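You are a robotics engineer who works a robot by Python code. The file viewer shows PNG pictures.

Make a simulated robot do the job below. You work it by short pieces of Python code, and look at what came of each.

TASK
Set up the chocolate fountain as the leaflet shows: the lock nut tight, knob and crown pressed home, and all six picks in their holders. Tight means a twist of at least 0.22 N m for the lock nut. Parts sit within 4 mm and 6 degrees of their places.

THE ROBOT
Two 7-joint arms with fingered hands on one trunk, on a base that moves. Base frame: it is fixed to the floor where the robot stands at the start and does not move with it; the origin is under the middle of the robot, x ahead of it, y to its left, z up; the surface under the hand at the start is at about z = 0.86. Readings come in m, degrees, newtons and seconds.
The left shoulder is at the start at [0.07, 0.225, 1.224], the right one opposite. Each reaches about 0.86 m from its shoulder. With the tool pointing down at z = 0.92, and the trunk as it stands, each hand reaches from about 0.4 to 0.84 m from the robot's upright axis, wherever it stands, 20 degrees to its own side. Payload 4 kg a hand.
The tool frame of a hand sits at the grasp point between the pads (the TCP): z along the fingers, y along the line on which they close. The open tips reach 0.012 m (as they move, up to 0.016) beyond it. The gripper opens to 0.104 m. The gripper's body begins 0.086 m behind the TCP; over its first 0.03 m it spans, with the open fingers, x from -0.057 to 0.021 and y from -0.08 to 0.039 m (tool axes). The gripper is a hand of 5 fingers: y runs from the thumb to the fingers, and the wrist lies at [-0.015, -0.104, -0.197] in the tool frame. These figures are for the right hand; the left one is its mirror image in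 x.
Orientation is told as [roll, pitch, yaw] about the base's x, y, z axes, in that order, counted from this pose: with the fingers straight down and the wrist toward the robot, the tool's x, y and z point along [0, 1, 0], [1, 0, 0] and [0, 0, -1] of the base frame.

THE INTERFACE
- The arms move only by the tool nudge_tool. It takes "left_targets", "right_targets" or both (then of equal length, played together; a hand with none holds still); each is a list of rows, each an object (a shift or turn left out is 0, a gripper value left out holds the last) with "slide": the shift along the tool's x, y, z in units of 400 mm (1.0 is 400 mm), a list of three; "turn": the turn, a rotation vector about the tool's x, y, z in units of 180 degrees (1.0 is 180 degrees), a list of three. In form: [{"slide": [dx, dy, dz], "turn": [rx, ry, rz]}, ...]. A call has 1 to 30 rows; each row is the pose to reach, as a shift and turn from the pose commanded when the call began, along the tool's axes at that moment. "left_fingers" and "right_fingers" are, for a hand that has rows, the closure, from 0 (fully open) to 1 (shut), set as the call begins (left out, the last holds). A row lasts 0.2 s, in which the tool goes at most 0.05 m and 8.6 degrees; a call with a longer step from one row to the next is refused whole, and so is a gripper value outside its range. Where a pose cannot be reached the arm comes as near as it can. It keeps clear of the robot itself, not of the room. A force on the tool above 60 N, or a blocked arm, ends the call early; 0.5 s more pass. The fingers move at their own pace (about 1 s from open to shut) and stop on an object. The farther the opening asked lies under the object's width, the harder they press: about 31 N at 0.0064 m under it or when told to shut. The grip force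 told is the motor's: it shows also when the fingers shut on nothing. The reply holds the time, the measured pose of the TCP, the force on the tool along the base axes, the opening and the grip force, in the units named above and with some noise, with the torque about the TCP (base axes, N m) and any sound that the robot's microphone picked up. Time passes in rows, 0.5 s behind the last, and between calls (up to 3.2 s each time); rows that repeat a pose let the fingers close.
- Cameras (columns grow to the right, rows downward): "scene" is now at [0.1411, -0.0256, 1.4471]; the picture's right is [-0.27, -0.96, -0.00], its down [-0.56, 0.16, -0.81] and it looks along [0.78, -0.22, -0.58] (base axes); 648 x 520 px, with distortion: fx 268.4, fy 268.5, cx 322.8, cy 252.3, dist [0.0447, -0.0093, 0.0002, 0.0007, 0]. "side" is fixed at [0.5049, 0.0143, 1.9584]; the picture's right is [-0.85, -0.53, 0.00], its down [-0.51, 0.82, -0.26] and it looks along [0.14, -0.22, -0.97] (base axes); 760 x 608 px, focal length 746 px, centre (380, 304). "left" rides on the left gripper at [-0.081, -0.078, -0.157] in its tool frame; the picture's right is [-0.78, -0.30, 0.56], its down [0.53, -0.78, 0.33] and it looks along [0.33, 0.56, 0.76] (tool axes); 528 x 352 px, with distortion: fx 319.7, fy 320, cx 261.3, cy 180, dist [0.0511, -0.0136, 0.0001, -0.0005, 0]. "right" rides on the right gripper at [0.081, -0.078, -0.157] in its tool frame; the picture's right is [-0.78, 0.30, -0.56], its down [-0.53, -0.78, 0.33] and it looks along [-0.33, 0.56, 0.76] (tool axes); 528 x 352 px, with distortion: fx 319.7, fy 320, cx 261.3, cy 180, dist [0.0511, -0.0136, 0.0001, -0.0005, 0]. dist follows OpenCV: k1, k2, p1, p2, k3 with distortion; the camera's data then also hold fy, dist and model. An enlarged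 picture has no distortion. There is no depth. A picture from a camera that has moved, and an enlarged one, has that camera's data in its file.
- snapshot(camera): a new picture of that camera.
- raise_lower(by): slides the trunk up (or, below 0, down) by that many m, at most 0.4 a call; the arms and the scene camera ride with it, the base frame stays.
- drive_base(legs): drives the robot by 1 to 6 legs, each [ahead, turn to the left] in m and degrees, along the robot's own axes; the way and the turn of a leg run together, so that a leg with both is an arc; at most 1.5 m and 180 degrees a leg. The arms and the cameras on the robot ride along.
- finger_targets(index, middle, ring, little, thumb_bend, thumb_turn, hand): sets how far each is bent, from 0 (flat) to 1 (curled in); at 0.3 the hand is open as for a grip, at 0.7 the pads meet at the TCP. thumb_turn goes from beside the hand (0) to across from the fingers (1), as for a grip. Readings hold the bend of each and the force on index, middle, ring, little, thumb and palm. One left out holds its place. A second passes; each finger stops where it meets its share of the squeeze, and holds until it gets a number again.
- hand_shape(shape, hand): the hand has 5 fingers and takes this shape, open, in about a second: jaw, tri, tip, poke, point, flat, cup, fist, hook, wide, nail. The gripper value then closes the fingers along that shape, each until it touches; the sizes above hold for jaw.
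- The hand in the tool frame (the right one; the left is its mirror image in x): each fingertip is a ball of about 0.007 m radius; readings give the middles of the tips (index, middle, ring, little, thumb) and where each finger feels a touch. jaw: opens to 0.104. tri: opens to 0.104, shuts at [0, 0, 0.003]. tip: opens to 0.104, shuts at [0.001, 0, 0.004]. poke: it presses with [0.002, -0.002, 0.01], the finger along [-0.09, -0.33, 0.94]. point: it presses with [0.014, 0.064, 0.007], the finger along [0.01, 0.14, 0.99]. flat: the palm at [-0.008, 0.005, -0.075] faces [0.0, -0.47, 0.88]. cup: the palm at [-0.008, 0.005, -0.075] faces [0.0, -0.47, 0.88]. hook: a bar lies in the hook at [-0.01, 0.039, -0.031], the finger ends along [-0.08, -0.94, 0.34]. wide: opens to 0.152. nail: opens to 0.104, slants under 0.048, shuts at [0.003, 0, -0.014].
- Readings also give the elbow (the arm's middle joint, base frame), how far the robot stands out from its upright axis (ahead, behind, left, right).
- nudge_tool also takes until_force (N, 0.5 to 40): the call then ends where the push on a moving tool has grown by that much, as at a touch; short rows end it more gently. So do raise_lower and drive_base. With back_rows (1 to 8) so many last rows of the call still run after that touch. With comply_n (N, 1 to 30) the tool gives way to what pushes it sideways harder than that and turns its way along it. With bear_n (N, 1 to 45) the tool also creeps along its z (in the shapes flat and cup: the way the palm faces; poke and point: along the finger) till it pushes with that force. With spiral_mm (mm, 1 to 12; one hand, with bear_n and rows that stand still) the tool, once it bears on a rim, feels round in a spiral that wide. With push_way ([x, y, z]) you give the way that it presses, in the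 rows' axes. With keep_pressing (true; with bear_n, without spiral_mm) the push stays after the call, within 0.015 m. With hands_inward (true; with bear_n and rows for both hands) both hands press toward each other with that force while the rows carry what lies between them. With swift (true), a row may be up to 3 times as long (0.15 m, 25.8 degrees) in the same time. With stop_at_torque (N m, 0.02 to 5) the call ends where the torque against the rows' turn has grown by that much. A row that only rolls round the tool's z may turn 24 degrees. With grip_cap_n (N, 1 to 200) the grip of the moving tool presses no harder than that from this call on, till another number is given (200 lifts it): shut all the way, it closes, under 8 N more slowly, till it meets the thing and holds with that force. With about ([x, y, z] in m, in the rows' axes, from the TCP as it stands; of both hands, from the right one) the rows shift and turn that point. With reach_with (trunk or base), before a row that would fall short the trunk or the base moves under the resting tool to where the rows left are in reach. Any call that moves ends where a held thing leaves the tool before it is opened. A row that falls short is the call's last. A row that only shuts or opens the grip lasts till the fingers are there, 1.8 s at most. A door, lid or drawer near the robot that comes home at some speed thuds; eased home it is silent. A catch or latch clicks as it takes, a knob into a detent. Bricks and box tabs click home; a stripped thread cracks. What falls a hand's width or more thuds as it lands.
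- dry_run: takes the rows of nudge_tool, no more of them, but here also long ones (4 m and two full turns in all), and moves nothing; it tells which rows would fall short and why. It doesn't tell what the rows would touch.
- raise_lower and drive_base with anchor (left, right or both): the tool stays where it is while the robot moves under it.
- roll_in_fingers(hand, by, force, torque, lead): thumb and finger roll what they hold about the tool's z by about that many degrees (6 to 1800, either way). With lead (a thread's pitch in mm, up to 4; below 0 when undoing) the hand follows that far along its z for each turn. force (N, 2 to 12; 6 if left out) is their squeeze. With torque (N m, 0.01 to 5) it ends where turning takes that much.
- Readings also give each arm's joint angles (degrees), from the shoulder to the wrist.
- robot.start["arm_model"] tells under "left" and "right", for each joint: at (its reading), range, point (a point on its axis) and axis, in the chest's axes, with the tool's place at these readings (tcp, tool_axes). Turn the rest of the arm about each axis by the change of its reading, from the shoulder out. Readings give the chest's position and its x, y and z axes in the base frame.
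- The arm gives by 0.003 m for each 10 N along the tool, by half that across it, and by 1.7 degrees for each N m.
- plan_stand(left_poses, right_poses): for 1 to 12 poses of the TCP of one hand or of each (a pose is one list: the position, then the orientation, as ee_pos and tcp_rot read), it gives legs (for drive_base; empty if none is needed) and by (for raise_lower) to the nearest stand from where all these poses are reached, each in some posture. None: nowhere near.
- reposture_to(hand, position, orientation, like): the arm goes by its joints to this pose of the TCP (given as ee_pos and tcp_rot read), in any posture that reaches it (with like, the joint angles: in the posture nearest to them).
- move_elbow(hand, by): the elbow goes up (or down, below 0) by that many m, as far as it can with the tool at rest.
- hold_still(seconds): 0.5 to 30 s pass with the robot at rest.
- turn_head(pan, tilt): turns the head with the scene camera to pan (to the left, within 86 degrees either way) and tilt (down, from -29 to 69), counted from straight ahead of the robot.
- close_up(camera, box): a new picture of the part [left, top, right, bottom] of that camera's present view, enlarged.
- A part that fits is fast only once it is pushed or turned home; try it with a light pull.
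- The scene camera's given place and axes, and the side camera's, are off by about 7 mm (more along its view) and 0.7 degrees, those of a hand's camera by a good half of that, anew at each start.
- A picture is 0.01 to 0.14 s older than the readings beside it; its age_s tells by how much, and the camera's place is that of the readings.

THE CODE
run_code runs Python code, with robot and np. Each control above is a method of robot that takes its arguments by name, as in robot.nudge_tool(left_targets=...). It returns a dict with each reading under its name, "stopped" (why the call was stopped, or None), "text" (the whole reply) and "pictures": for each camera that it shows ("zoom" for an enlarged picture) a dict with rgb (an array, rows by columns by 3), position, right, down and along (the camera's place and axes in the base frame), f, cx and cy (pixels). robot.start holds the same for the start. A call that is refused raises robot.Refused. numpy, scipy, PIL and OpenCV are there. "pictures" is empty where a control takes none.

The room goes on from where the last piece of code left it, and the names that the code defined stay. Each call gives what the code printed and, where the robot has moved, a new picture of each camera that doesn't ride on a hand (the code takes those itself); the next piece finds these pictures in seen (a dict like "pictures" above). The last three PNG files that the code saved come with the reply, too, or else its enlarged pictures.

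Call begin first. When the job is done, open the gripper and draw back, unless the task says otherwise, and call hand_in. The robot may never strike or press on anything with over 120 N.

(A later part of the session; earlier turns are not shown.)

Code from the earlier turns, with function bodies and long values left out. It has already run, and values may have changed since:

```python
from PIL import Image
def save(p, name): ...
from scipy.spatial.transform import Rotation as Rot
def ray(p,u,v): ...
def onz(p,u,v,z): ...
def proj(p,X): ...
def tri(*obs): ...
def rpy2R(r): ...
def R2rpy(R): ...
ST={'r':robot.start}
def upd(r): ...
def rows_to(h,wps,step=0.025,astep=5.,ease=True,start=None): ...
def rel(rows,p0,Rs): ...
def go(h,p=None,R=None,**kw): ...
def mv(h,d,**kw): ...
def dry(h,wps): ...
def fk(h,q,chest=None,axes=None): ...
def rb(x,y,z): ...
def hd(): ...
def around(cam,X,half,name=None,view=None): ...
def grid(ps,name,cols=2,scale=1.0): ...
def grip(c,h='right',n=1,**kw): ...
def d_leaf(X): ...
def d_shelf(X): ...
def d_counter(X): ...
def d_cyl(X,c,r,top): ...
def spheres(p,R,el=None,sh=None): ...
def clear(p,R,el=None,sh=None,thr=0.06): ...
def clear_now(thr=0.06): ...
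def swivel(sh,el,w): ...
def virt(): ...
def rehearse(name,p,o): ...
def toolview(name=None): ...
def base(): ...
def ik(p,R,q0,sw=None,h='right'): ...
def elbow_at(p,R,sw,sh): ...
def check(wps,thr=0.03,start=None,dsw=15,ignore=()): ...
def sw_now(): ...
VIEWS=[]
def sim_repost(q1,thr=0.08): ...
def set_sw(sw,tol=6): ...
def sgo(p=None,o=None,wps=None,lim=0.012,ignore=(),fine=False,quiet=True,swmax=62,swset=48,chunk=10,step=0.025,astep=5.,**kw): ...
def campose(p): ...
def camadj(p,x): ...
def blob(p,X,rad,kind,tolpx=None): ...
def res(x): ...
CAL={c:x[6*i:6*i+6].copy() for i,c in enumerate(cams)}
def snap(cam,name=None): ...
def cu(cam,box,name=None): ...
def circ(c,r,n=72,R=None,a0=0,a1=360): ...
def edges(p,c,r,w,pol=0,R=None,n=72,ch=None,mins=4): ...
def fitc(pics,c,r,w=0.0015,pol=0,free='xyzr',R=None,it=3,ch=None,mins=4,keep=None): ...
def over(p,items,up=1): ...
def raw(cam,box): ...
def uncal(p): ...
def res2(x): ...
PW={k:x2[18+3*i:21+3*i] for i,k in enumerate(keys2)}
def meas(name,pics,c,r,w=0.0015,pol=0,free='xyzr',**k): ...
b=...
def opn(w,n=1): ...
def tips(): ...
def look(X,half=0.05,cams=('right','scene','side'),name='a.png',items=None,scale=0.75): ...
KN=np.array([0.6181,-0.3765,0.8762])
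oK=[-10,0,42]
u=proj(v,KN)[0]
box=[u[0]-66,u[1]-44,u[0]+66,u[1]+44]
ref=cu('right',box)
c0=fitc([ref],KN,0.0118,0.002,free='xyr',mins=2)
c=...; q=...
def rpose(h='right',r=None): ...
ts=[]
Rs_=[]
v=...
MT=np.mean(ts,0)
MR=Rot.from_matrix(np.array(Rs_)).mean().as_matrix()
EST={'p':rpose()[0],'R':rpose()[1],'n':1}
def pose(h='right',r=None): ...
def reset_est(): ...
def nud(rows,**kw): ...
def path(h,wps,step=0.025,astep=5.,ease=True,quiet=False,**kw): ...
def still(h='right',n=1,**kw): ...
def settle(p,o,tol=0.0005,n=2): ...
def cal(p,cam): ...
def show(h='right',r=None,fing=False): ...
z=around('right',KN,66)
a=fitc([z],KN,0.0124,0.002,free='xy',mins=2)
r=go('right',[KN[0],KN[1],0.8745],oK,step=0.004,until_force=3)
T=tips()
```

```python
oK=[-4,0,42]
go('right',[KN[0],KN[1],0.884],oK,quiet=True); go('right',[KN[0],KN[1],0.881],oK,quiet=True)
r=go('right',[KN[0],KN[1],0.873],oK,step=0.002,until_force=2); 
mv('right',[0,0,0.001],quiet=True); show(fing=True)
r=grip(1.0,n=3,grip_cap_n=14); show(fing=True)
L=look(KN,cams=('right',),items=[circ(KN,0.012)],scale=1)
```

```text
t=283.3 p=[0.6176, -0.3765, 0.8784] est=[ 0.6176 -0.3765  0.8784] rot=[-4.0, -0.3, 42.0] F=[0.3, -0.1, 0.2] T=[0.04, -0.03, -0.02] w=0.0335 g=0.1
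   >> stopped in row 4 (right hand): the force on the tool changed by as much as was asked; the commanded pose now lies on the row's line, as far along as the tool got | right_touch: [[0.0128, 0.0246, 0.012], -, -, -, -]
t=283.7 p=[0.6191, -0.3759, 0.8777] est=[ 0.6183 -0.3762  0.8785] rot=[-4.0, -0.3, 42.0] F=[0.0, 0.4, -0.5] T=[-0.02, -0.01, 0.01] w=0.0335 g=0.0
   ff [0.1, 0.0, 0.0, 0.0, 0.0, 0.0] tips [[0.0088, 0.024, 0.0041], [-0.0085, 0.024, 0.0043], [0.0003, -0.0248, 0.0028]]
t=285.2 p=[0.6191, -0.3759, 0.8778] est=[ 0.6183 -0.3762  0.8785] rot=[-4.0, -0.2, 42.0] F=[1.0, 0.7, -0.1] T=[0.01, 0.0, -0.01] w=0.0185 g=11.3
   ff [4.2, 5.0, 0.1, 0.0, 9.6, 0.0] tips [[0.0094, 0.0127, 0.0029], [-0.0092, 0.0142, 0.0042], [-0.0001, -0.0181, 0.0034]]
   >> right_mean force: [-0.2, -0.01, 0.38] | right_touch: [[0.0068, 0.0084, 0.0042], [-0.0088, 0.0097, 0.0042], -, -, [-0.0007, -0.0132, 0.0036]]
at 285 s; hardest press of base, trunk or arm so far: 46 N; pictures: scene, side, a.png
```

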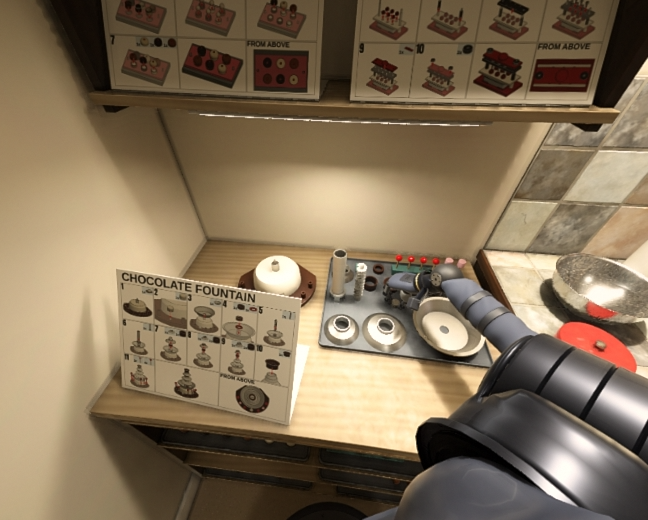

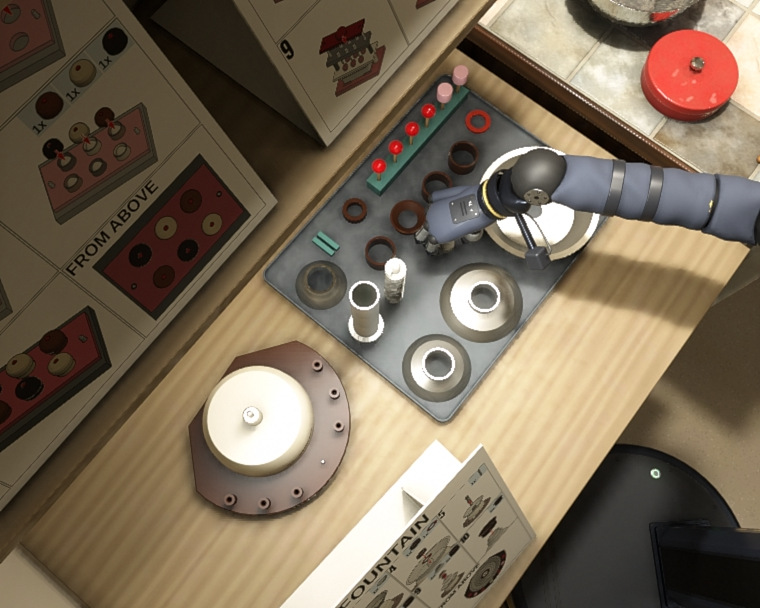

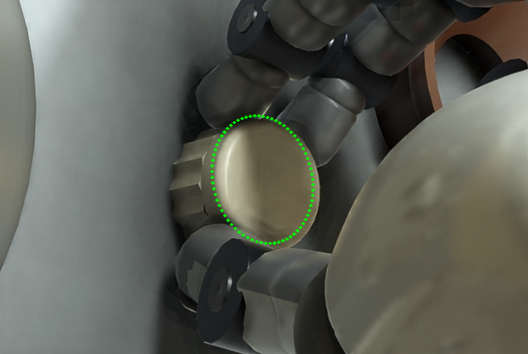

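```python
import re
def touches():
    l=[l for l in ST['r']['text'].split('\n') if l.startswith('right_touch')]
    if not l: return []
    return [np.array(eval(m)) for m in re.findall(r'\[[-0-9., ]+\]',l[0])]
def circ3(P):
    P=np.array(P); A=2*(P[1:,:2]-P[0,:2]); b=(P[1:,:2]**2).sum(1)-(P[0,:2]**2).sum(); c=np.linalg.lstsq(A,b,rcond=None)[0]; return c,np.linalg.norm(P[0,:2]-c),P[:,2].mean()
print(circ3(touches()))
mv('right',[0,0,0.03],step=0.008,quiet=True); show(fing=True); print(circ3(touches()))
PIN=np.array([0.5996,0.0011,0.8842]); oP=[-4,0,98]
wps=[([0.60,-0.37,1.0],[-4,0,45]),([0.575,-0.27,1.10],[-4,0,70]),([0.60,-0.10,1.10],[-4,0,95]),([0.60,-0.02,1.0],oP),([PIN[0],PIN[1],0.96],oP)]
print(check(wps,0.04))
p,R=pose(); L=look(p,cams=('right',),items=[circ(p+R@[-0.0018,-0.001,-0.001],0.012)],scale=1)
```

```text
(array([-0.0018, -0.0007]), np.float64(0.012538231937542959), np.float64(0.004))
t=286.7 p=[0.6183, -0.3764, 0.9071] est=[ 0.6183 -0.3763  0.9081] rot=[-4.0, -0.2, 42.0] F=[1.2, -0.6, -0.2] T=[-0.03, -0.04, 0.02] w=0.0164 g=13.9
   ff [5.6, 6.1, 0.0, 0.1, 12.2, 0.1] tips [[0.009, 0.0137, 0.004], [-0.0095, 0.0154, 0.0041], [-0.0001, -0.0181, 0.0034]]
   >> right_touch: [[0.0071, 0.0091, 0.004], [-0.0079, 0.0109, 0.0048], -, -, [-0.0007, -0.0121, 0.0028]]
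(array([-0.0016,  0.0003]), np.float64(0.0123853421964667), np.float64(0.0038666666666666663))
{'leaf': (0.039, 'camera')}
at 287 s; hardest press of base, trunk or arm so far: 46 N; pictures: scene, side, a.png
```

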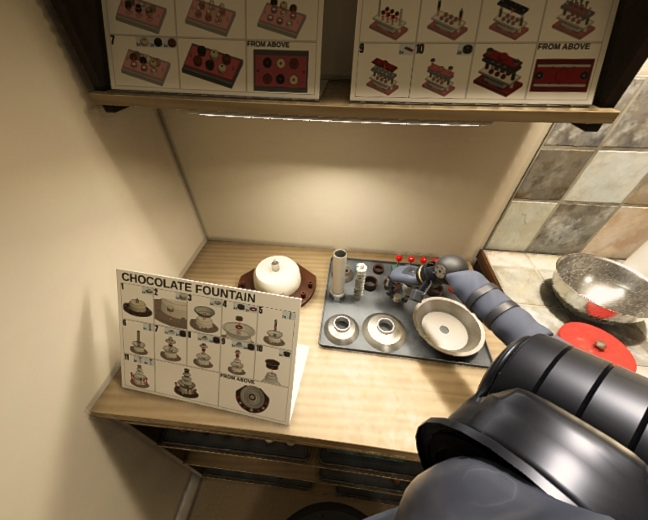

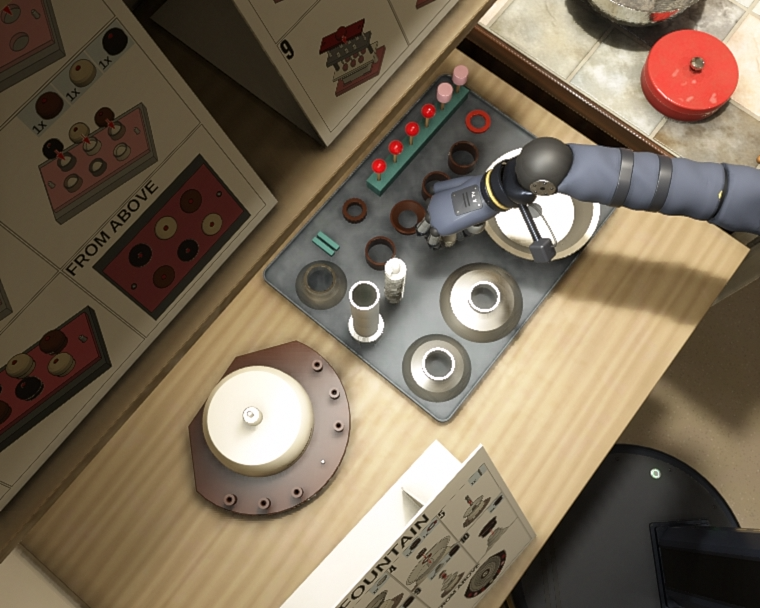

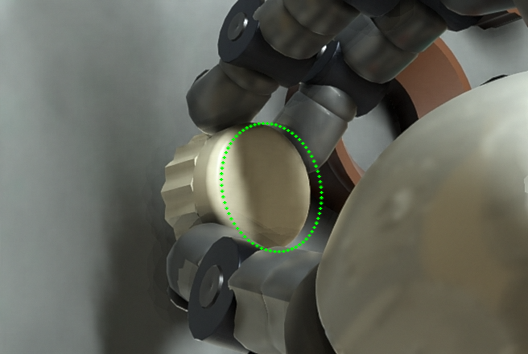

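```python
sgo([0.618,-0.376,0.935],[-4,0,85],astep=4); show(fing=True); print(circ3(touches()))
p,R=pose(); c=p+R@[-0.0016,0.0,0.001]
L=look(c-[0,0,0.005],half=0.03,items=[circ(c,0.012,n=36),circ(c-[0,0,0.0145],0.012,n=36)],scale=1)
```

```text
t=291.0 p=[0.6178, -0.3782, 0.9355] est=[ 0.618  -0.3764  0.9351] rot=[-4.0, 0.0, 84.9] F=[-0.7, 0.2, -0.3] T=[0.0, 0.0, -0.01] w=0.0159 g=13.8
   ff [5.6, 6.8, 0.0, 0.0, 12.9, 0.0] tips [[0.009, 0.0137, 0.004], [-0.0095, 0.0154, 0.0041], [-0.0001, -0.0181, 0.0034]]
   >> right_touch: [[0.0056, 0.0097, 0.0038], [-0.0079, 0.0122, 0.0058], -, -, [-0.0011, -0.0125, 0.0037]]
(array([-0.0031,  0.0002]), np.float64(0.012887356507055421), np.float64(0.004433333333333333))
at 291 s; hardest press of base, trunk or arm so far: 46 N; pictures: scene, side
```

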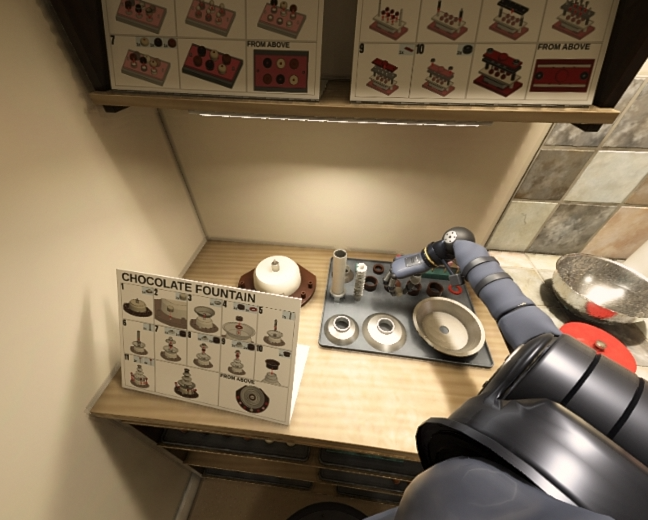

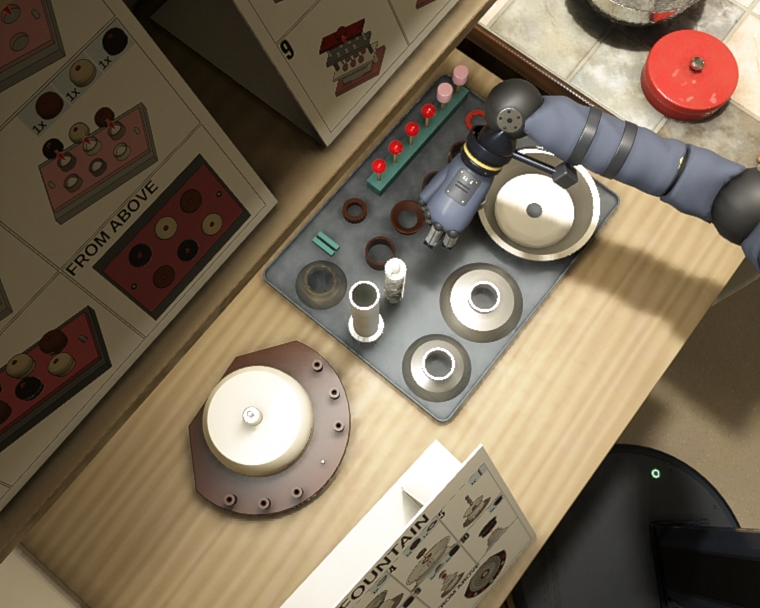

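```python
its=[circ(c,0.012,n=36),circ(c-[0,0,0.0145],0.012,n=36)]
grid([over(L['right'],its),over(L['scene'],its)],'b.png')
def look(X,half=0.05,cams=('right','scene'),name='a.png',items=None,scale=1.0):
    out={}
    for c in cams:
        v=snap(c); d=(np.array(X)-v['position'])@v['along']; hp=max(half*v['f']/d,v['rgb'].shape[1]/14)
        out[c]=around(c,X,hp,view=v)
    if name: grid([over(p,items or []) for p in out.values()],name,cols=len(out),scale=scale if len(out)<3 else 0.7)
    return out
```

```text
at 291 s; hardest press of base, trunk or arm so far: 46 N; pictures: b.png
```

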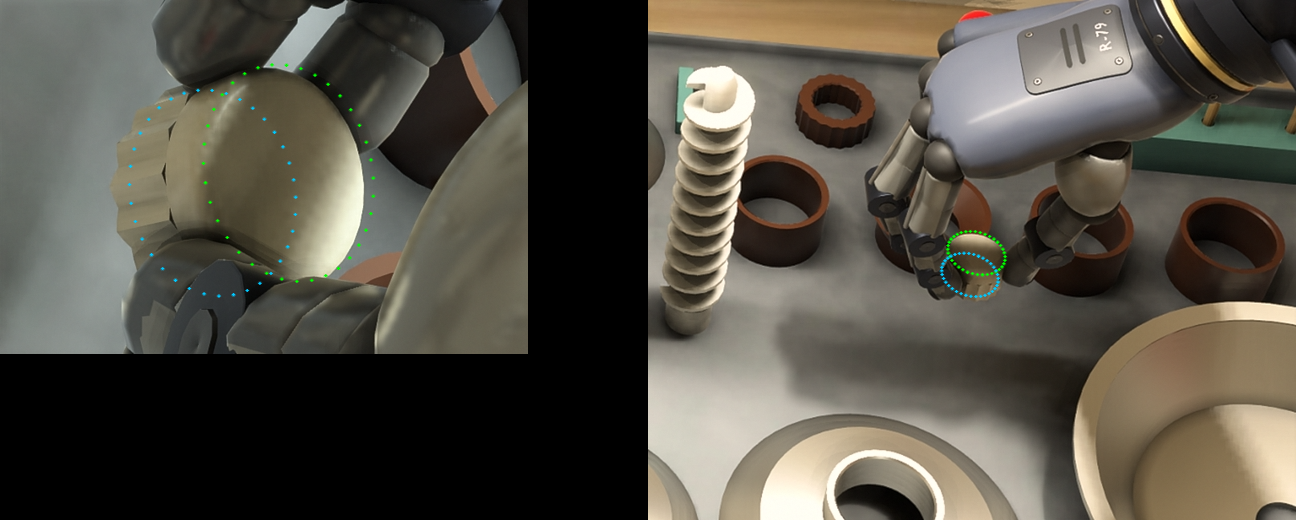

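```python
wps=[([0.60,-0.37,1.02],[-4,0,75]),([0.575,-0.28,1.10],[-4,0,80]),([0.60,-0.10,1.10],[-4,0,95]),([0.60,-0.02,1.0],oP),([PIN[0],PIN[1],0.96],oP)]
sgo(wps=wps,ignore=('housing',)); show(fing=True); print(clear_now(),sw_now())
for z in (0.945,0.935,0.927): go('right',[PIN[0],PIN[1],z],oP,quiet=True)
show(); print(clear_now())
p,R=pose(); c=p+R@[-0.001,0.0,0.002]
L=look((c+PIN)/2,half=0.05,cams=('right','side'),items=[circ(c,0.012,n=36),circ(c-[0,0,0.0145],0.012,n=36),PIN])
b=blob(L['right'],PIN,0.0022,'pin'); print(b, onz(L['right'],*b[1],PIN[2])-PIN)
```

```text
t=300.0 p=[0.5989, 0.0016, 0.9594] est=[0.5995 0.0012 0.9599] rot=[-4.0, 0.0, 98.0] F=[0.6, 0.0, -0.3] T=[-0.03, 0.01, 0.0] w=0.0159 g=13.7
   ff [7.1, 7.1, 0.1, 0.0, 12.9, 0.0] tips [[0.0095, 0.013, 0.0044], [-0.0079, 0.0152, 0.004], [0.001, -0.0184, 0.0033]]
   >> right_touch: [[0.0069, 0.0083, 0.0037], [-0.0058, 0.011, 0.0051], -, -, [0.0001, -0.013, 0.0033]]
{'leaf': (0.039, 'camera')} 39.84258046488435
t=302.0 p=[0.5986, 0.0028, 0.9253] est=[0.5995 0.0013 0.9268] rot=[-4.1, 0.0, 98.0] F=[0.4, 0.3, 0.6] T=[-0.04, 0.01, 0.0] w=0.0159 g=13.7
   >> right_touch: [[0.0074, 0.009, 0.004], [-0.006, 0.0105, 0.0054], -, -, [0.0003, -0.0124, 0.0035]]
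{'leaf': (0.045, 'camera'), 'tube': (0.049, 'fore'), 'housing': (0.031, 'littlef')}
Traceback (most recent call last):
  File "code43", line 7, in <module>
    b=blob(L['right'],PIN,0.0022,'pin'); print(b, onz(L['right'],*b[1],PIN[2])-PIN)
                                                                  ~^^^
TypeError: 'NoneType' object is not subscriptable
at 302 s; hardest press of base, trunk or arm so far: 46 N; pictures: scene, side, a.png
```

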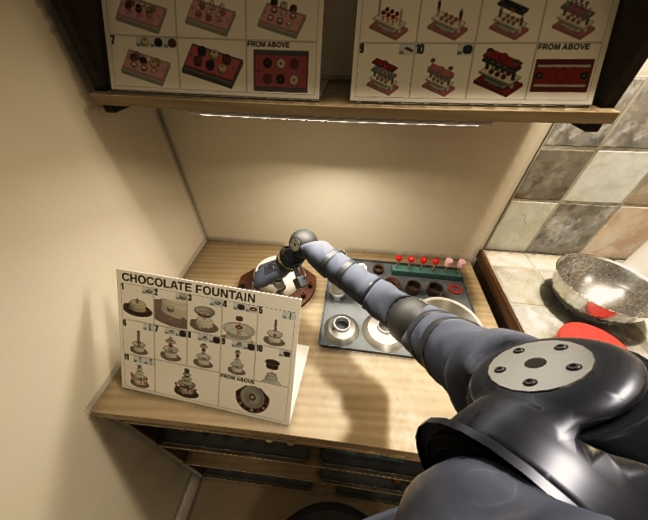

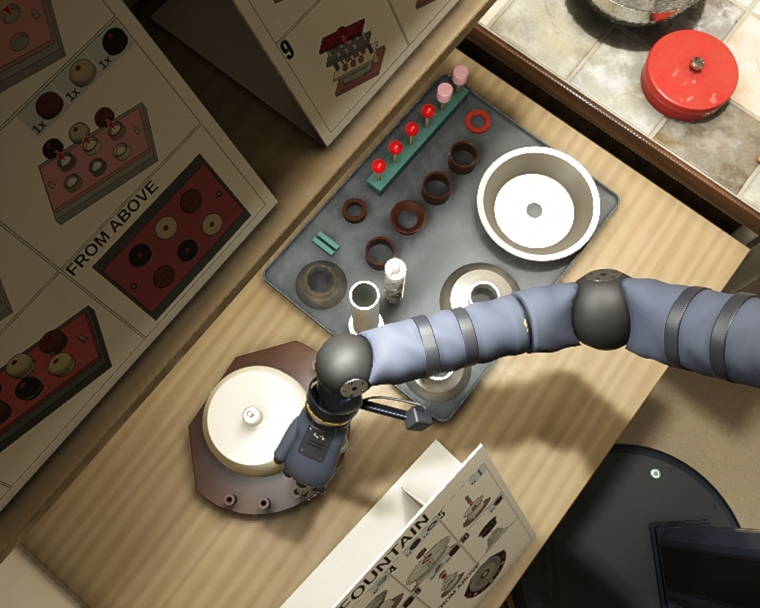

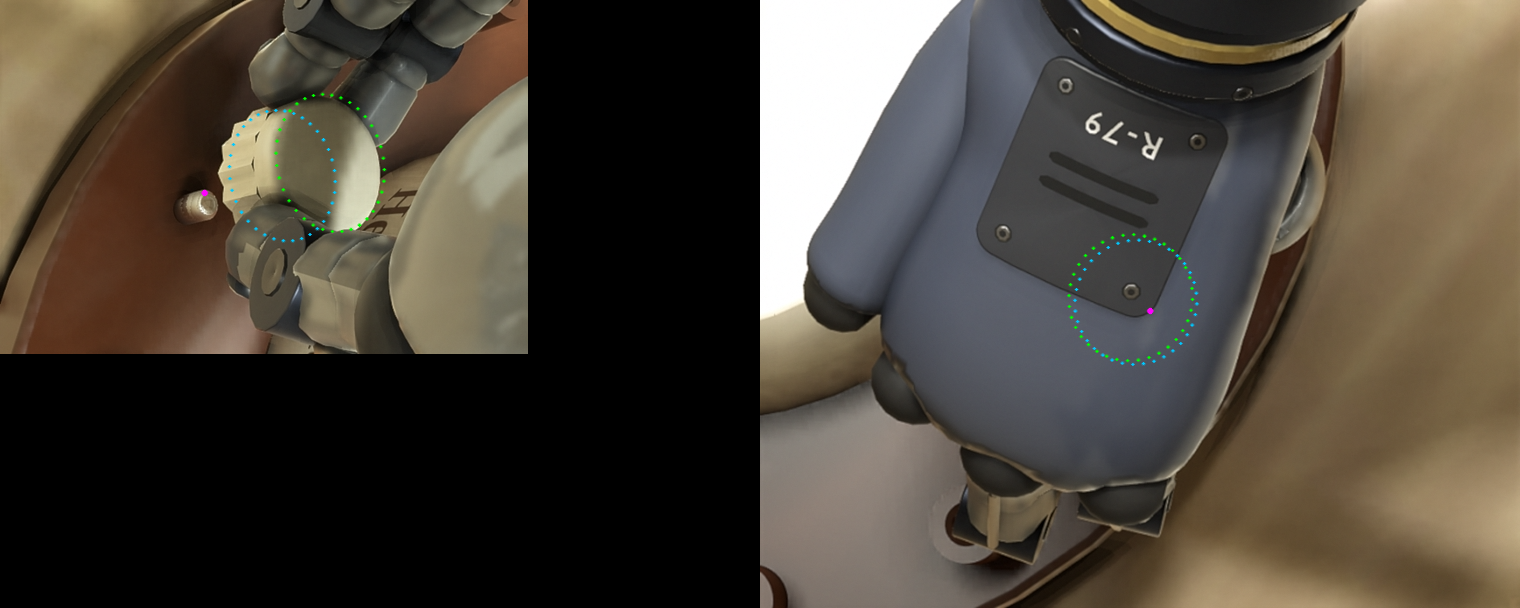

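```python
PV=[]
def grab(tag):
    v=snap('right'); zz={}
    for k,X in [('pin',PIN),('L1',PW['L1']),('L2',PW['L2']),('R1',PW['R1'])]:
        u=proj(v,X)[0]
        if 20<u[0]<508 and 15<u[1]<337: zz[k]=around('right',X,44,view=v)
    PV.append((v,zz,pose())); return v,zz
grab(0)
for p in ([PIN[0]+0.0,PIN[1]-0.035,0.945],[PIN[0]+0.03,PIN[1]-0.03,0.975],[PIN[0],PIN[1]+0.0,0.975]):
    sgo(p,oP,ignore=('housing',)); grab(0)
grid([over(v,[PIN]+[circ(PW[k],0.0075,n=24) for k in ('L1','L2','R1','L3')]) for v,zz,_ in PV],'a.png')
grid([over(z,[PIN if k=='pin' else circ(PW[k],0.0075,n=24)]) for v,zz,_ in PV for k,z in zz.items()],'b.png',cols=4,scale=0.6); print([list(zz) for v,zz,_ in PV])
```

```text
[['pin', 'L1', 'L2', 'R1'], ['pin', 'L1', 'L2', 'R1'], ['pin', 'L1', 'L2', 'R1'], ['pin', 'L1', 'L2', 'R1']]
at 305 s; hardest press of base, trunk or arm so far: 46 N; pictures: scene, side, a.png, b.png
```

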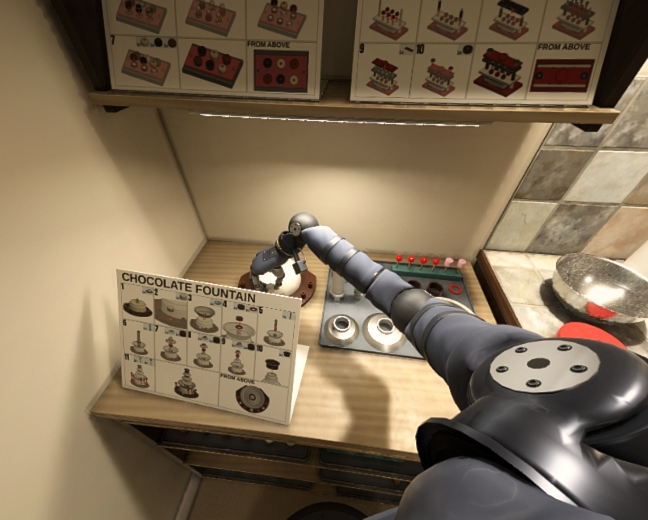

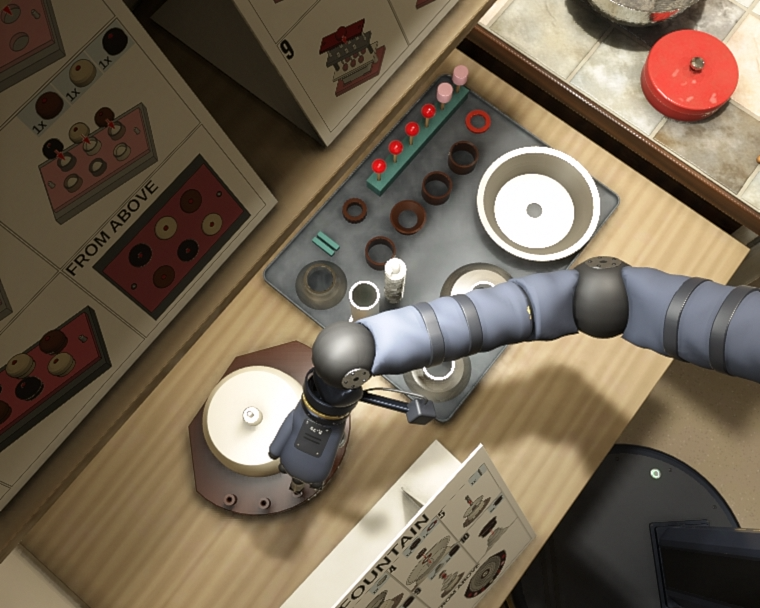

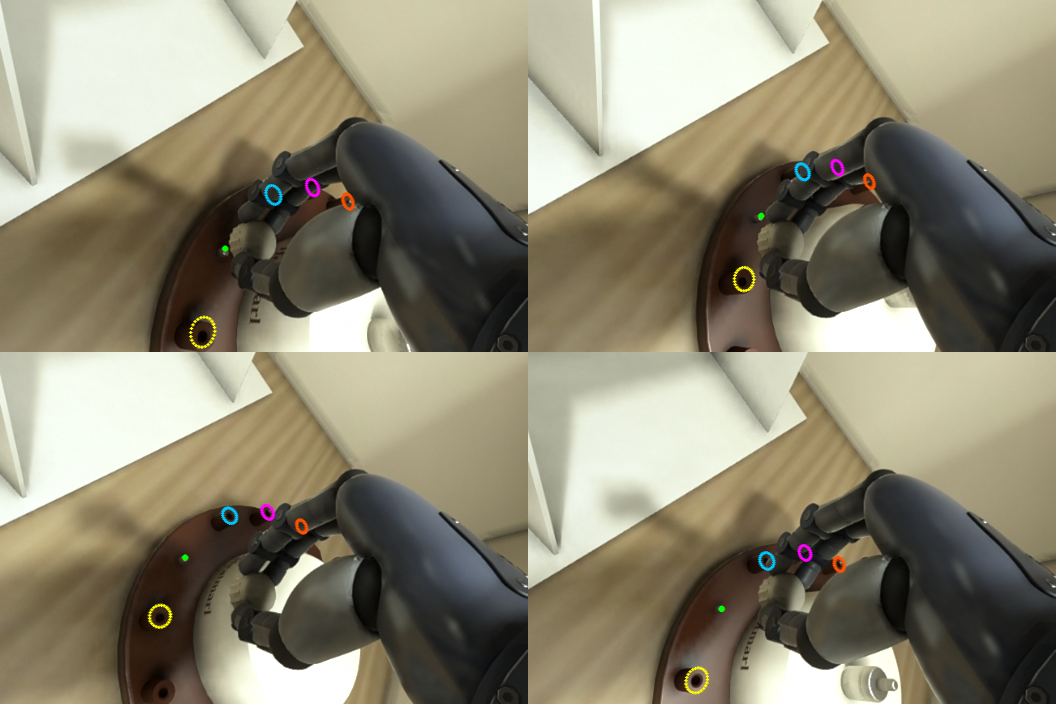

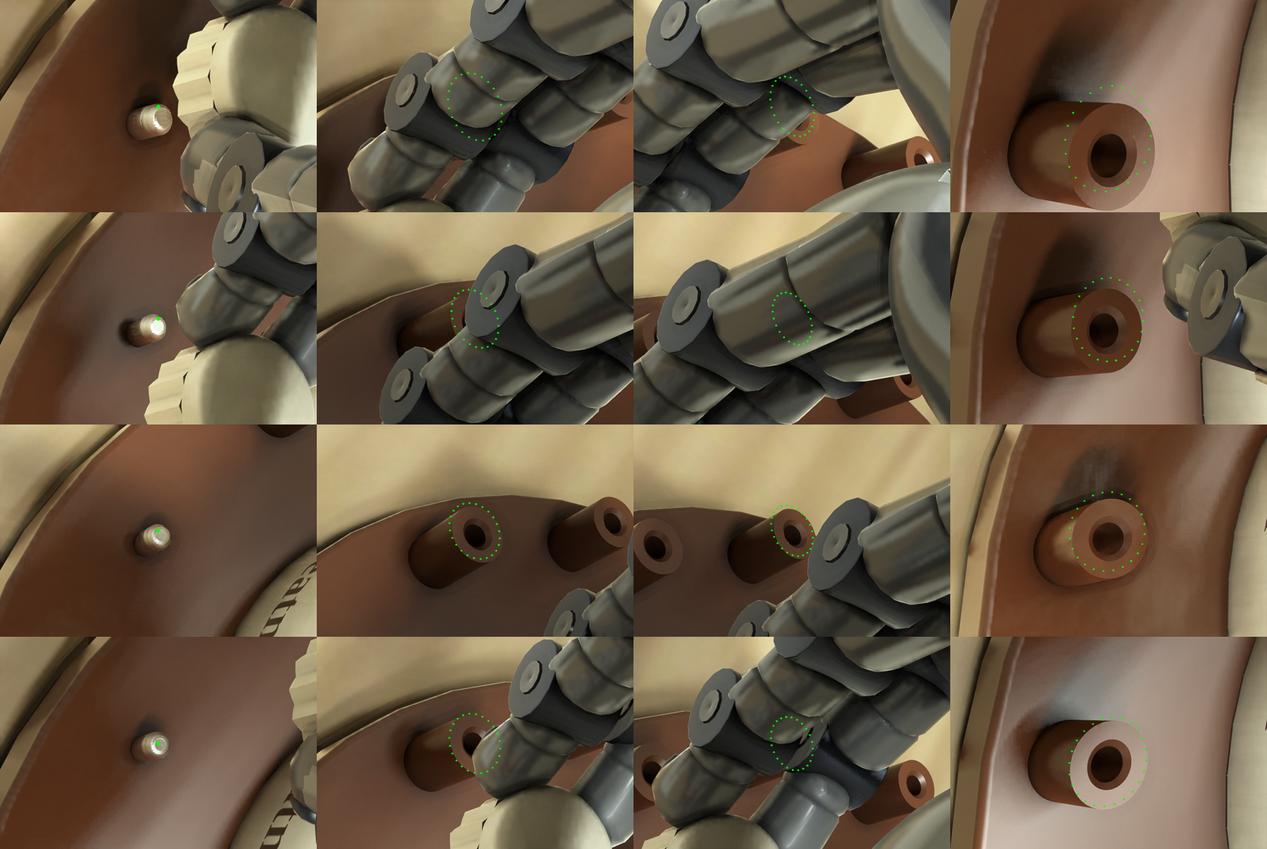

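```python
def locate(feats,apply=True,prior=0.0015,name=None,half=44,v=None):
    # feats: list of (centre, radius, polarity); solves for the true shift of the hand camera
    v=v or snap('right'); A=np.eye(3)/prior**2; b=np.zeros(3); ims=[]
    for X,r0,pol in feats:
        u=proj(v,X)[0]
        if not(5<u[0]<523 and 5<u[1]<347): continue
        d=(X-v['position'])@v['along']; z=around('right',X,max(half,r0*v['f']/d*2.2),view=v); best=None
        for dx in (-0.002,0,0.002):
            for dy in (-0.002,0,0.002):
                a=fitc([z],X+[dx,dy,0],r0,0.0012,pol,'xy',mins=2)
                if best is None or a[2]>best[2]: best=a
        ims.append(over(z,[circ(best[0][:3],r0,n=36),X])); print('  feat',(best[0][:3]-X).round(4),best[1:])
        if best[2]<30: continue
        n=best[0][:3]-z['position']; n/=np.linalg.norm(n); Mx=(np.eye(3)-np.outer(n,n))/0.00015**2; A+=Mx; b+=Mx@(X-best[0][:3])
    dl=np.linalg.solve(A,b); print('  shift',dl)
    if apply: EST['p']=EST['p']+dl; EST['n']=30
    if name: grid(ims,name,cols=len(ims))
    return dl,ims
def nud(rows,**kw):
    r=upd(robot.nudge_tool(right_targets=rows,**kw)); last=rows[-1]
    special=r['stopped'] or any(k in kw for k in ('bear_n','comply_n','spiral_mm','reach_with','about')) or 'out of reach' in r['text'] or 'commanded pose is now' in r['text']
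    s=np.array(last.get('slide',[0,0,0]))*0.4; tv=np.array(last.get('turn',[0,0,0]))*np.pi
    p=EST['p']+EST['R']@s; R=EST['R']@Rot.from_rotvec(tv).as_matrix(); pm,Rm=rpose()
    F=np.linalg.norm(r['right_wrist_force'])
    if r['stopped'] and 'as far along' in r['stopped'] and np.linalg.norm(s)>0.002 and np.linalg.norm(tv)<0.02:
        d=EST['R']@s/np.linalg.norm(s); EST['p']=EST['p']+d*((pm-EST['p'])@d); EST['n']=min(EST['n'],5); return r
    if special or (np.linalg.norm(pm-p)>0.007 and F<4): reset_est(); return r
    if (np.linalg.norm(s)>0.0009 or np.linalg.norm(tv)>0.01) and F<4:
        if np.linalg.norm(s)>0.06 or np.linalg.norm(tv)>0.2: EST['n']=min(EST['n'],4)
        if EST['n']<8: EST['n']+=1
        g=1/EST['n']; p=p+g*(pm-p); R=R@Rot.from_rotvec(max(g,0.12)*Rot.from_matrix(R.T@Rm).as_rotvec()).as_matrix()
    EST['p'],EST['R']=p,R
    return r
go('right',[PIN[0]-0.0005,PIN[1],0.93],oP,quiet=True); show()
dl,ims=locate([(PIN,0.0019,0),(PW['R1'],0.0075,0)])
p,R=pose(); c=p+R@[-0.001,0.0,0.002]; z=around('right',c,44)
a=fitc([z],c,0.0124,0.002,free='xy',mins=2); b=fitc([z],a[0][:3],0.0124,0.001,free='xyz',mins=2); print(a,b,R.T@(a[0][:3]-p),R.T@(b[0][:3]-p))
grid(ims+[over(z,[circ(b[0][:3],0.0124,n=48),circ(b[0][:3]-[0,0,0.0135],0.0135,n=48)])],'a.png',cols=3)
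```

```text
t=305.9 p=[0.6004, -0.0002, 0.9299] est=[0.5993 0.0009 0.93  ] rot=[-3.9, 0.0, 98.1] F=[0.4, -0.5, -0.3] T=[0.02, 0.0, -0.04] w=0.0161 g=14.2
   >> right_touch: [[0.0058, 0.0101, 0.0035], [-0.0076, 0.0107, 0.0048], -, -, [0.0003, -0.0129, 0.0023]]
  feat [0.0006 0.0006 0.    ] (0.23, 61)
  feat [ 0.0002 -0.0001  0.    ] (0.07, 71)
  shift [ 0.0002  0.0003 -0.0014]
(array([0.6007, 0.0001, 0.9266, 0.0124]), 0.21, 48) (array([0.6026, 0.0023, 0.9234, 0.0124]), 0.04, 62) [-0.0009 -0.0013  0.002 ] [-0.0028  0.0006  0.0054]
at 306 s; hardest press of base, trunk or arm so far: 46 N; pictures: scene, side, a.png
```

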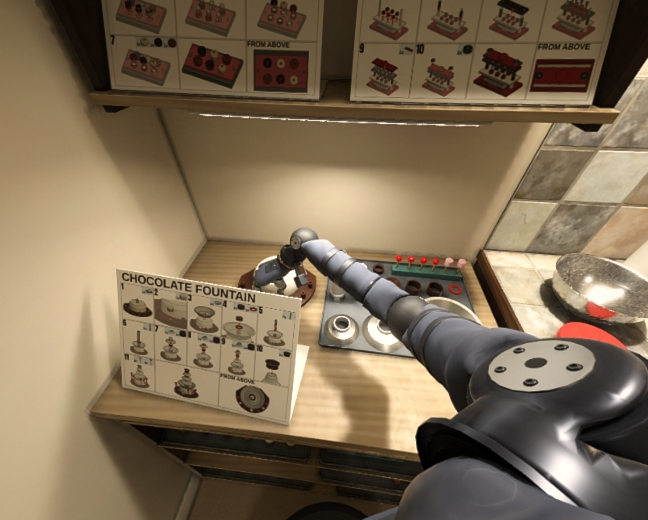

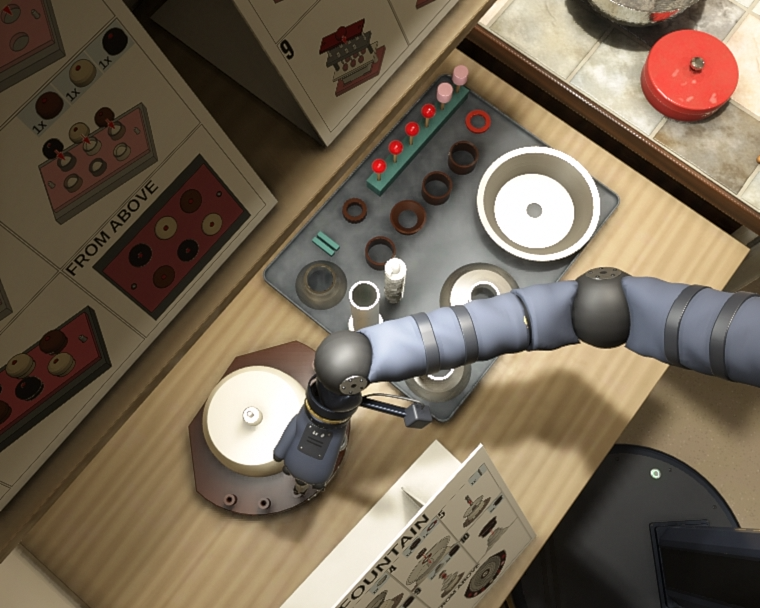

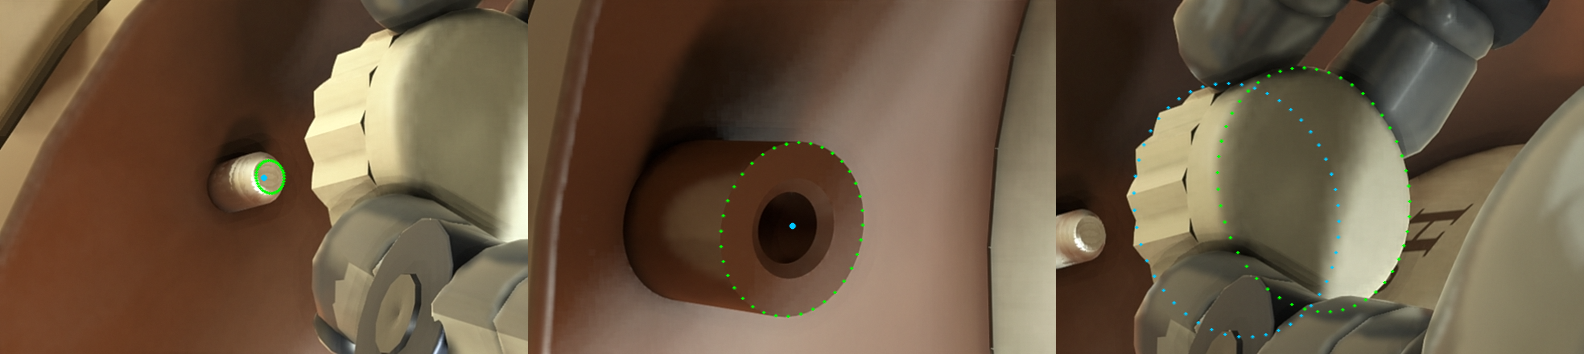

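```python
off=np.array([-0.002,-0.0001,0.004]); R=rpy2R(oP)
tgt=np.r_[(PIN-R@off)[:2],0.91]; print(tgt)
go('right',tgt,oP,step=0.008,quiet=True); show()
r=go('right',[tgt[0],tgt[1],0.891],oP,step=0.002,until_force=4); still(n=2); show(fing=True)
p,R=pose(); L=look(p+R@off,half=0.04,cams=('right',))
```

```text
[0.5973 0.0009 0.91  ]
t=307.3 p=[0.5962, -0.0002, 0.9109] est=[0.5973 0.0008 0.91  ] rot=[-3.9, 0.0, 98.1] F=[-0.7, 0.4, -0.1] T=[-0.02, -0.01, 0.02] w=0.0161 g=14.6
   >> right_touch: [[0.0061, 0.0103, 0.0044], [-0.0074, 0.0115, 0.0041], -, -, [0.0002, -0.0128, 0.0032]]
t=310.2 p=[0.5972, 0.0009, 0.8932] est=[0.5973 0.0009 0.8911] rot=[-4.0, 0.1, 98.0] F=[-1.1, 0.4, 2.4] T=[0.02, 0.0, 0.03] w=0.017 g=14.3
   >> right_touch: [[0.005, 0.01, 0.0043], [-0.0083, 0.0106, 0.0045], -, -, [-0.0018, -0.0127, 0.0032]]
t=310.7 p=[0.5971, 0.0009, 0.8931] est=[0.5973 0.0009 0.8911] rot=[-4.0, 0.1, 98.1] F=[0.1, 0.5, 2.2] T=[0.0, -0.01, 0.02] w=0.017 g=14.0
   ff [5.7, 7.9, 0.0, 0.1, 12.5, 0.1] tips [[0.0097, 0.012, 0.0039], [-0.0111, 0.015, 0.0035], [-0.0002, -0.0185, 0.0034]]
   >> right_mean force: [0.5, -0.51, 2.22] | right_touch: [[0.0052, 0.0104, 0.0037], [-0.0079, 0.0118, 0.0042], -, -, [-0.0008, -0.0136, 0.0028]]
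at 311 s; hardest press of base, trunk or arm so far: 46 N; pictures: scene, side, a.png
```

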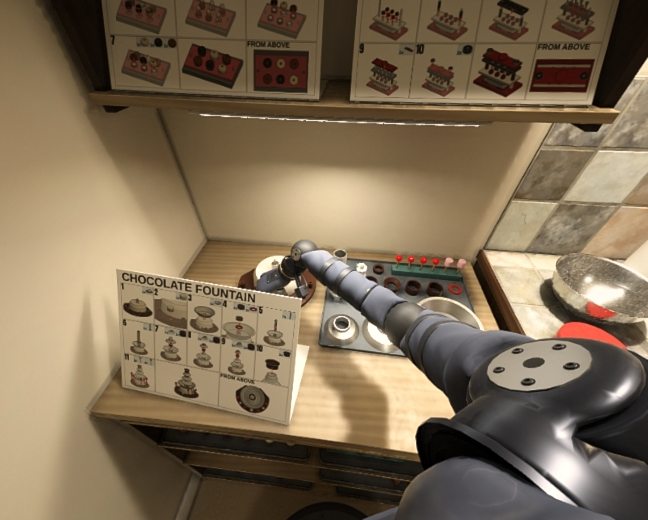

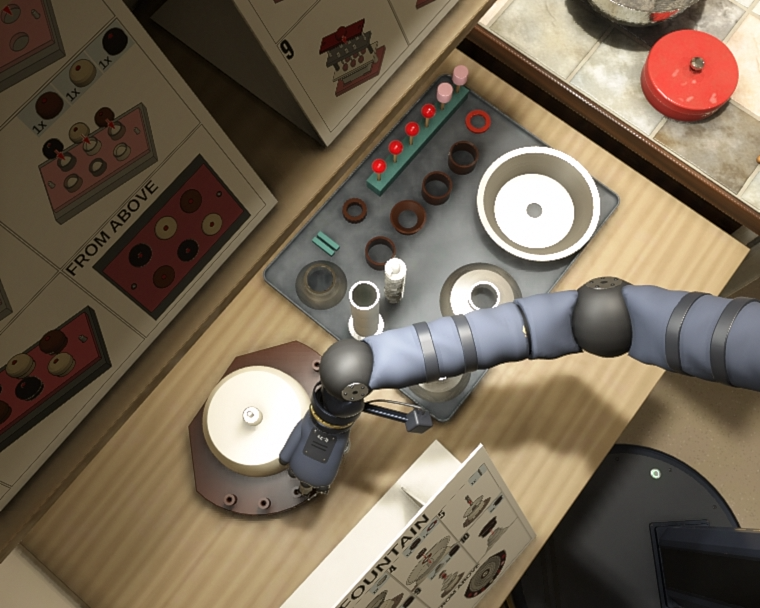

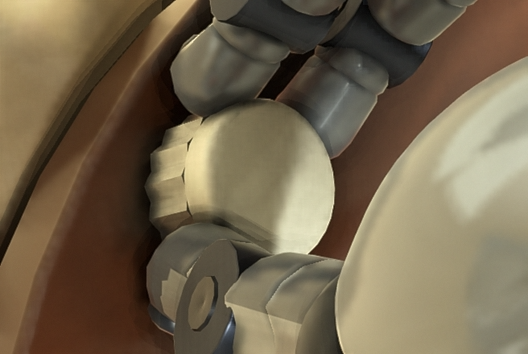

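```python
z=around('right',[PIN[0],PIN[1],0.887],44)
c=np.array([PIN[0],PIN[1],0.890]); b=fitc([z],c,0.0124,0.002,free='xyz',mins=2); print(b)
its=[circ(b[0][:3],0.0124,n=48),circ(b[0][:3]-[0,0,0.0135],0.0135,n=48),circ([PIN[0],PIN[1],0.877],0.0135,n=48)]
grid([over(z,its),z],'a.png')
```

```text
(array([0.6015, 0.0025, 0.8863, 0.0124]), 0.05, 48)
at 311 s; hardest press of base, trunk or arm so far: 46 N; pictures: a.png
```

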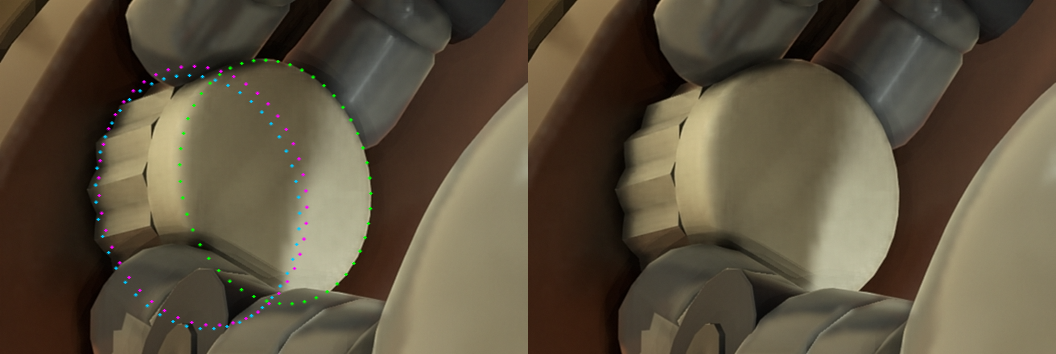

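```python
r=mv('right',[0,0,-0.005],step=0.001,until_force=7); still(n=2); show(fing=True)
mv('right',[0,0,0.0015],quiet=True); opn(0.034,n=2); show(fing=True)
go('right',[PIN[0],PIN[1],0.95],oP,step=0.012,quiet=True); show()
L=look([PIN[0],PIN[1],0.885],half=0.04,cams=('right',),items=[circ([PIN[0],PIN[1],0.890],0.0124,n=48),circ([PIN[0],PIN[1],0.877],0.0135,n=48)])
```

```text
t=312.3 p=[0.5968, 0.0009, 0.8926] est=[0.5973 0.0009 0.8861] rot=[-4.2, -0.2, 97.9] F=[0.4, -0.6, 7.6] T=[0.02, -0.03, 0.0] w=0.0176 g=13.4
   >> right_touch: [[0.0054, 0.0091, 0.0029], [-0.0085, 0.0115, 0.0034], -, -, [-0.0011, -0.0119, 0.0032]]
t=312.8 p=[0.5968, 0.001, 0.8925] est=[0.5973 0.0009 0.8861] rot=[-4.2, -0.2, 97.9] F=[0.5, -1.3, 8.2] T=[0.01, -0.02, 0.03] w=0.0176 g=14.3
   ff [6.0, 8.3, 0.0, 0.0, 14.2, 0.0] tips [[0.0097, 0.012, 0.0039], [-0.0111, 0.015, 0.0035], [-0.0002, -0.0185, 0.0034]]
   >> right_mean force: [0.49, -1.12, 8.78] | right_touch: [[0.0049, 0.009, 0.0027], [-0.0085, 0.0102, 0.0033], -, -, [-0.001, -0.0132, 0.0025]]
t=315.8 p=[0.597, 0.0001, 0.8929] est=[0.5973 0.0009 0.8876] rot=[-4.1, -0.2, 97.9] F=[-0.4, 0.6, -0.1] T=[0.03, -0.01, -0.01] w=0.0348 g=0.0
   ff [0.1, 0.1, 0.1, 0.1, 0.0, 0.0] tips [[0.0091, 0.0246, 0.0041], [-0.0096, 0.0243, 0.0039], [-0.0003, -0.0251, 0.003]]
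   >> heard: snap | right_mean force: [-0.07, -0.22, 0.44]
t=317.6 p=[0.5989, 0.0004, 0.9502] est=[0.5995 0.001  0.95  ] rot=[-4.0, 0.1, 97.9] F=[-0.3, 0.3, 0.1] T=[0.01, -0.01, 0.0] w=0.035 g=0.0
at 318 s; hardest press of base, trunk or arm so far: 46 N; pictures: scene, side, a.png
```

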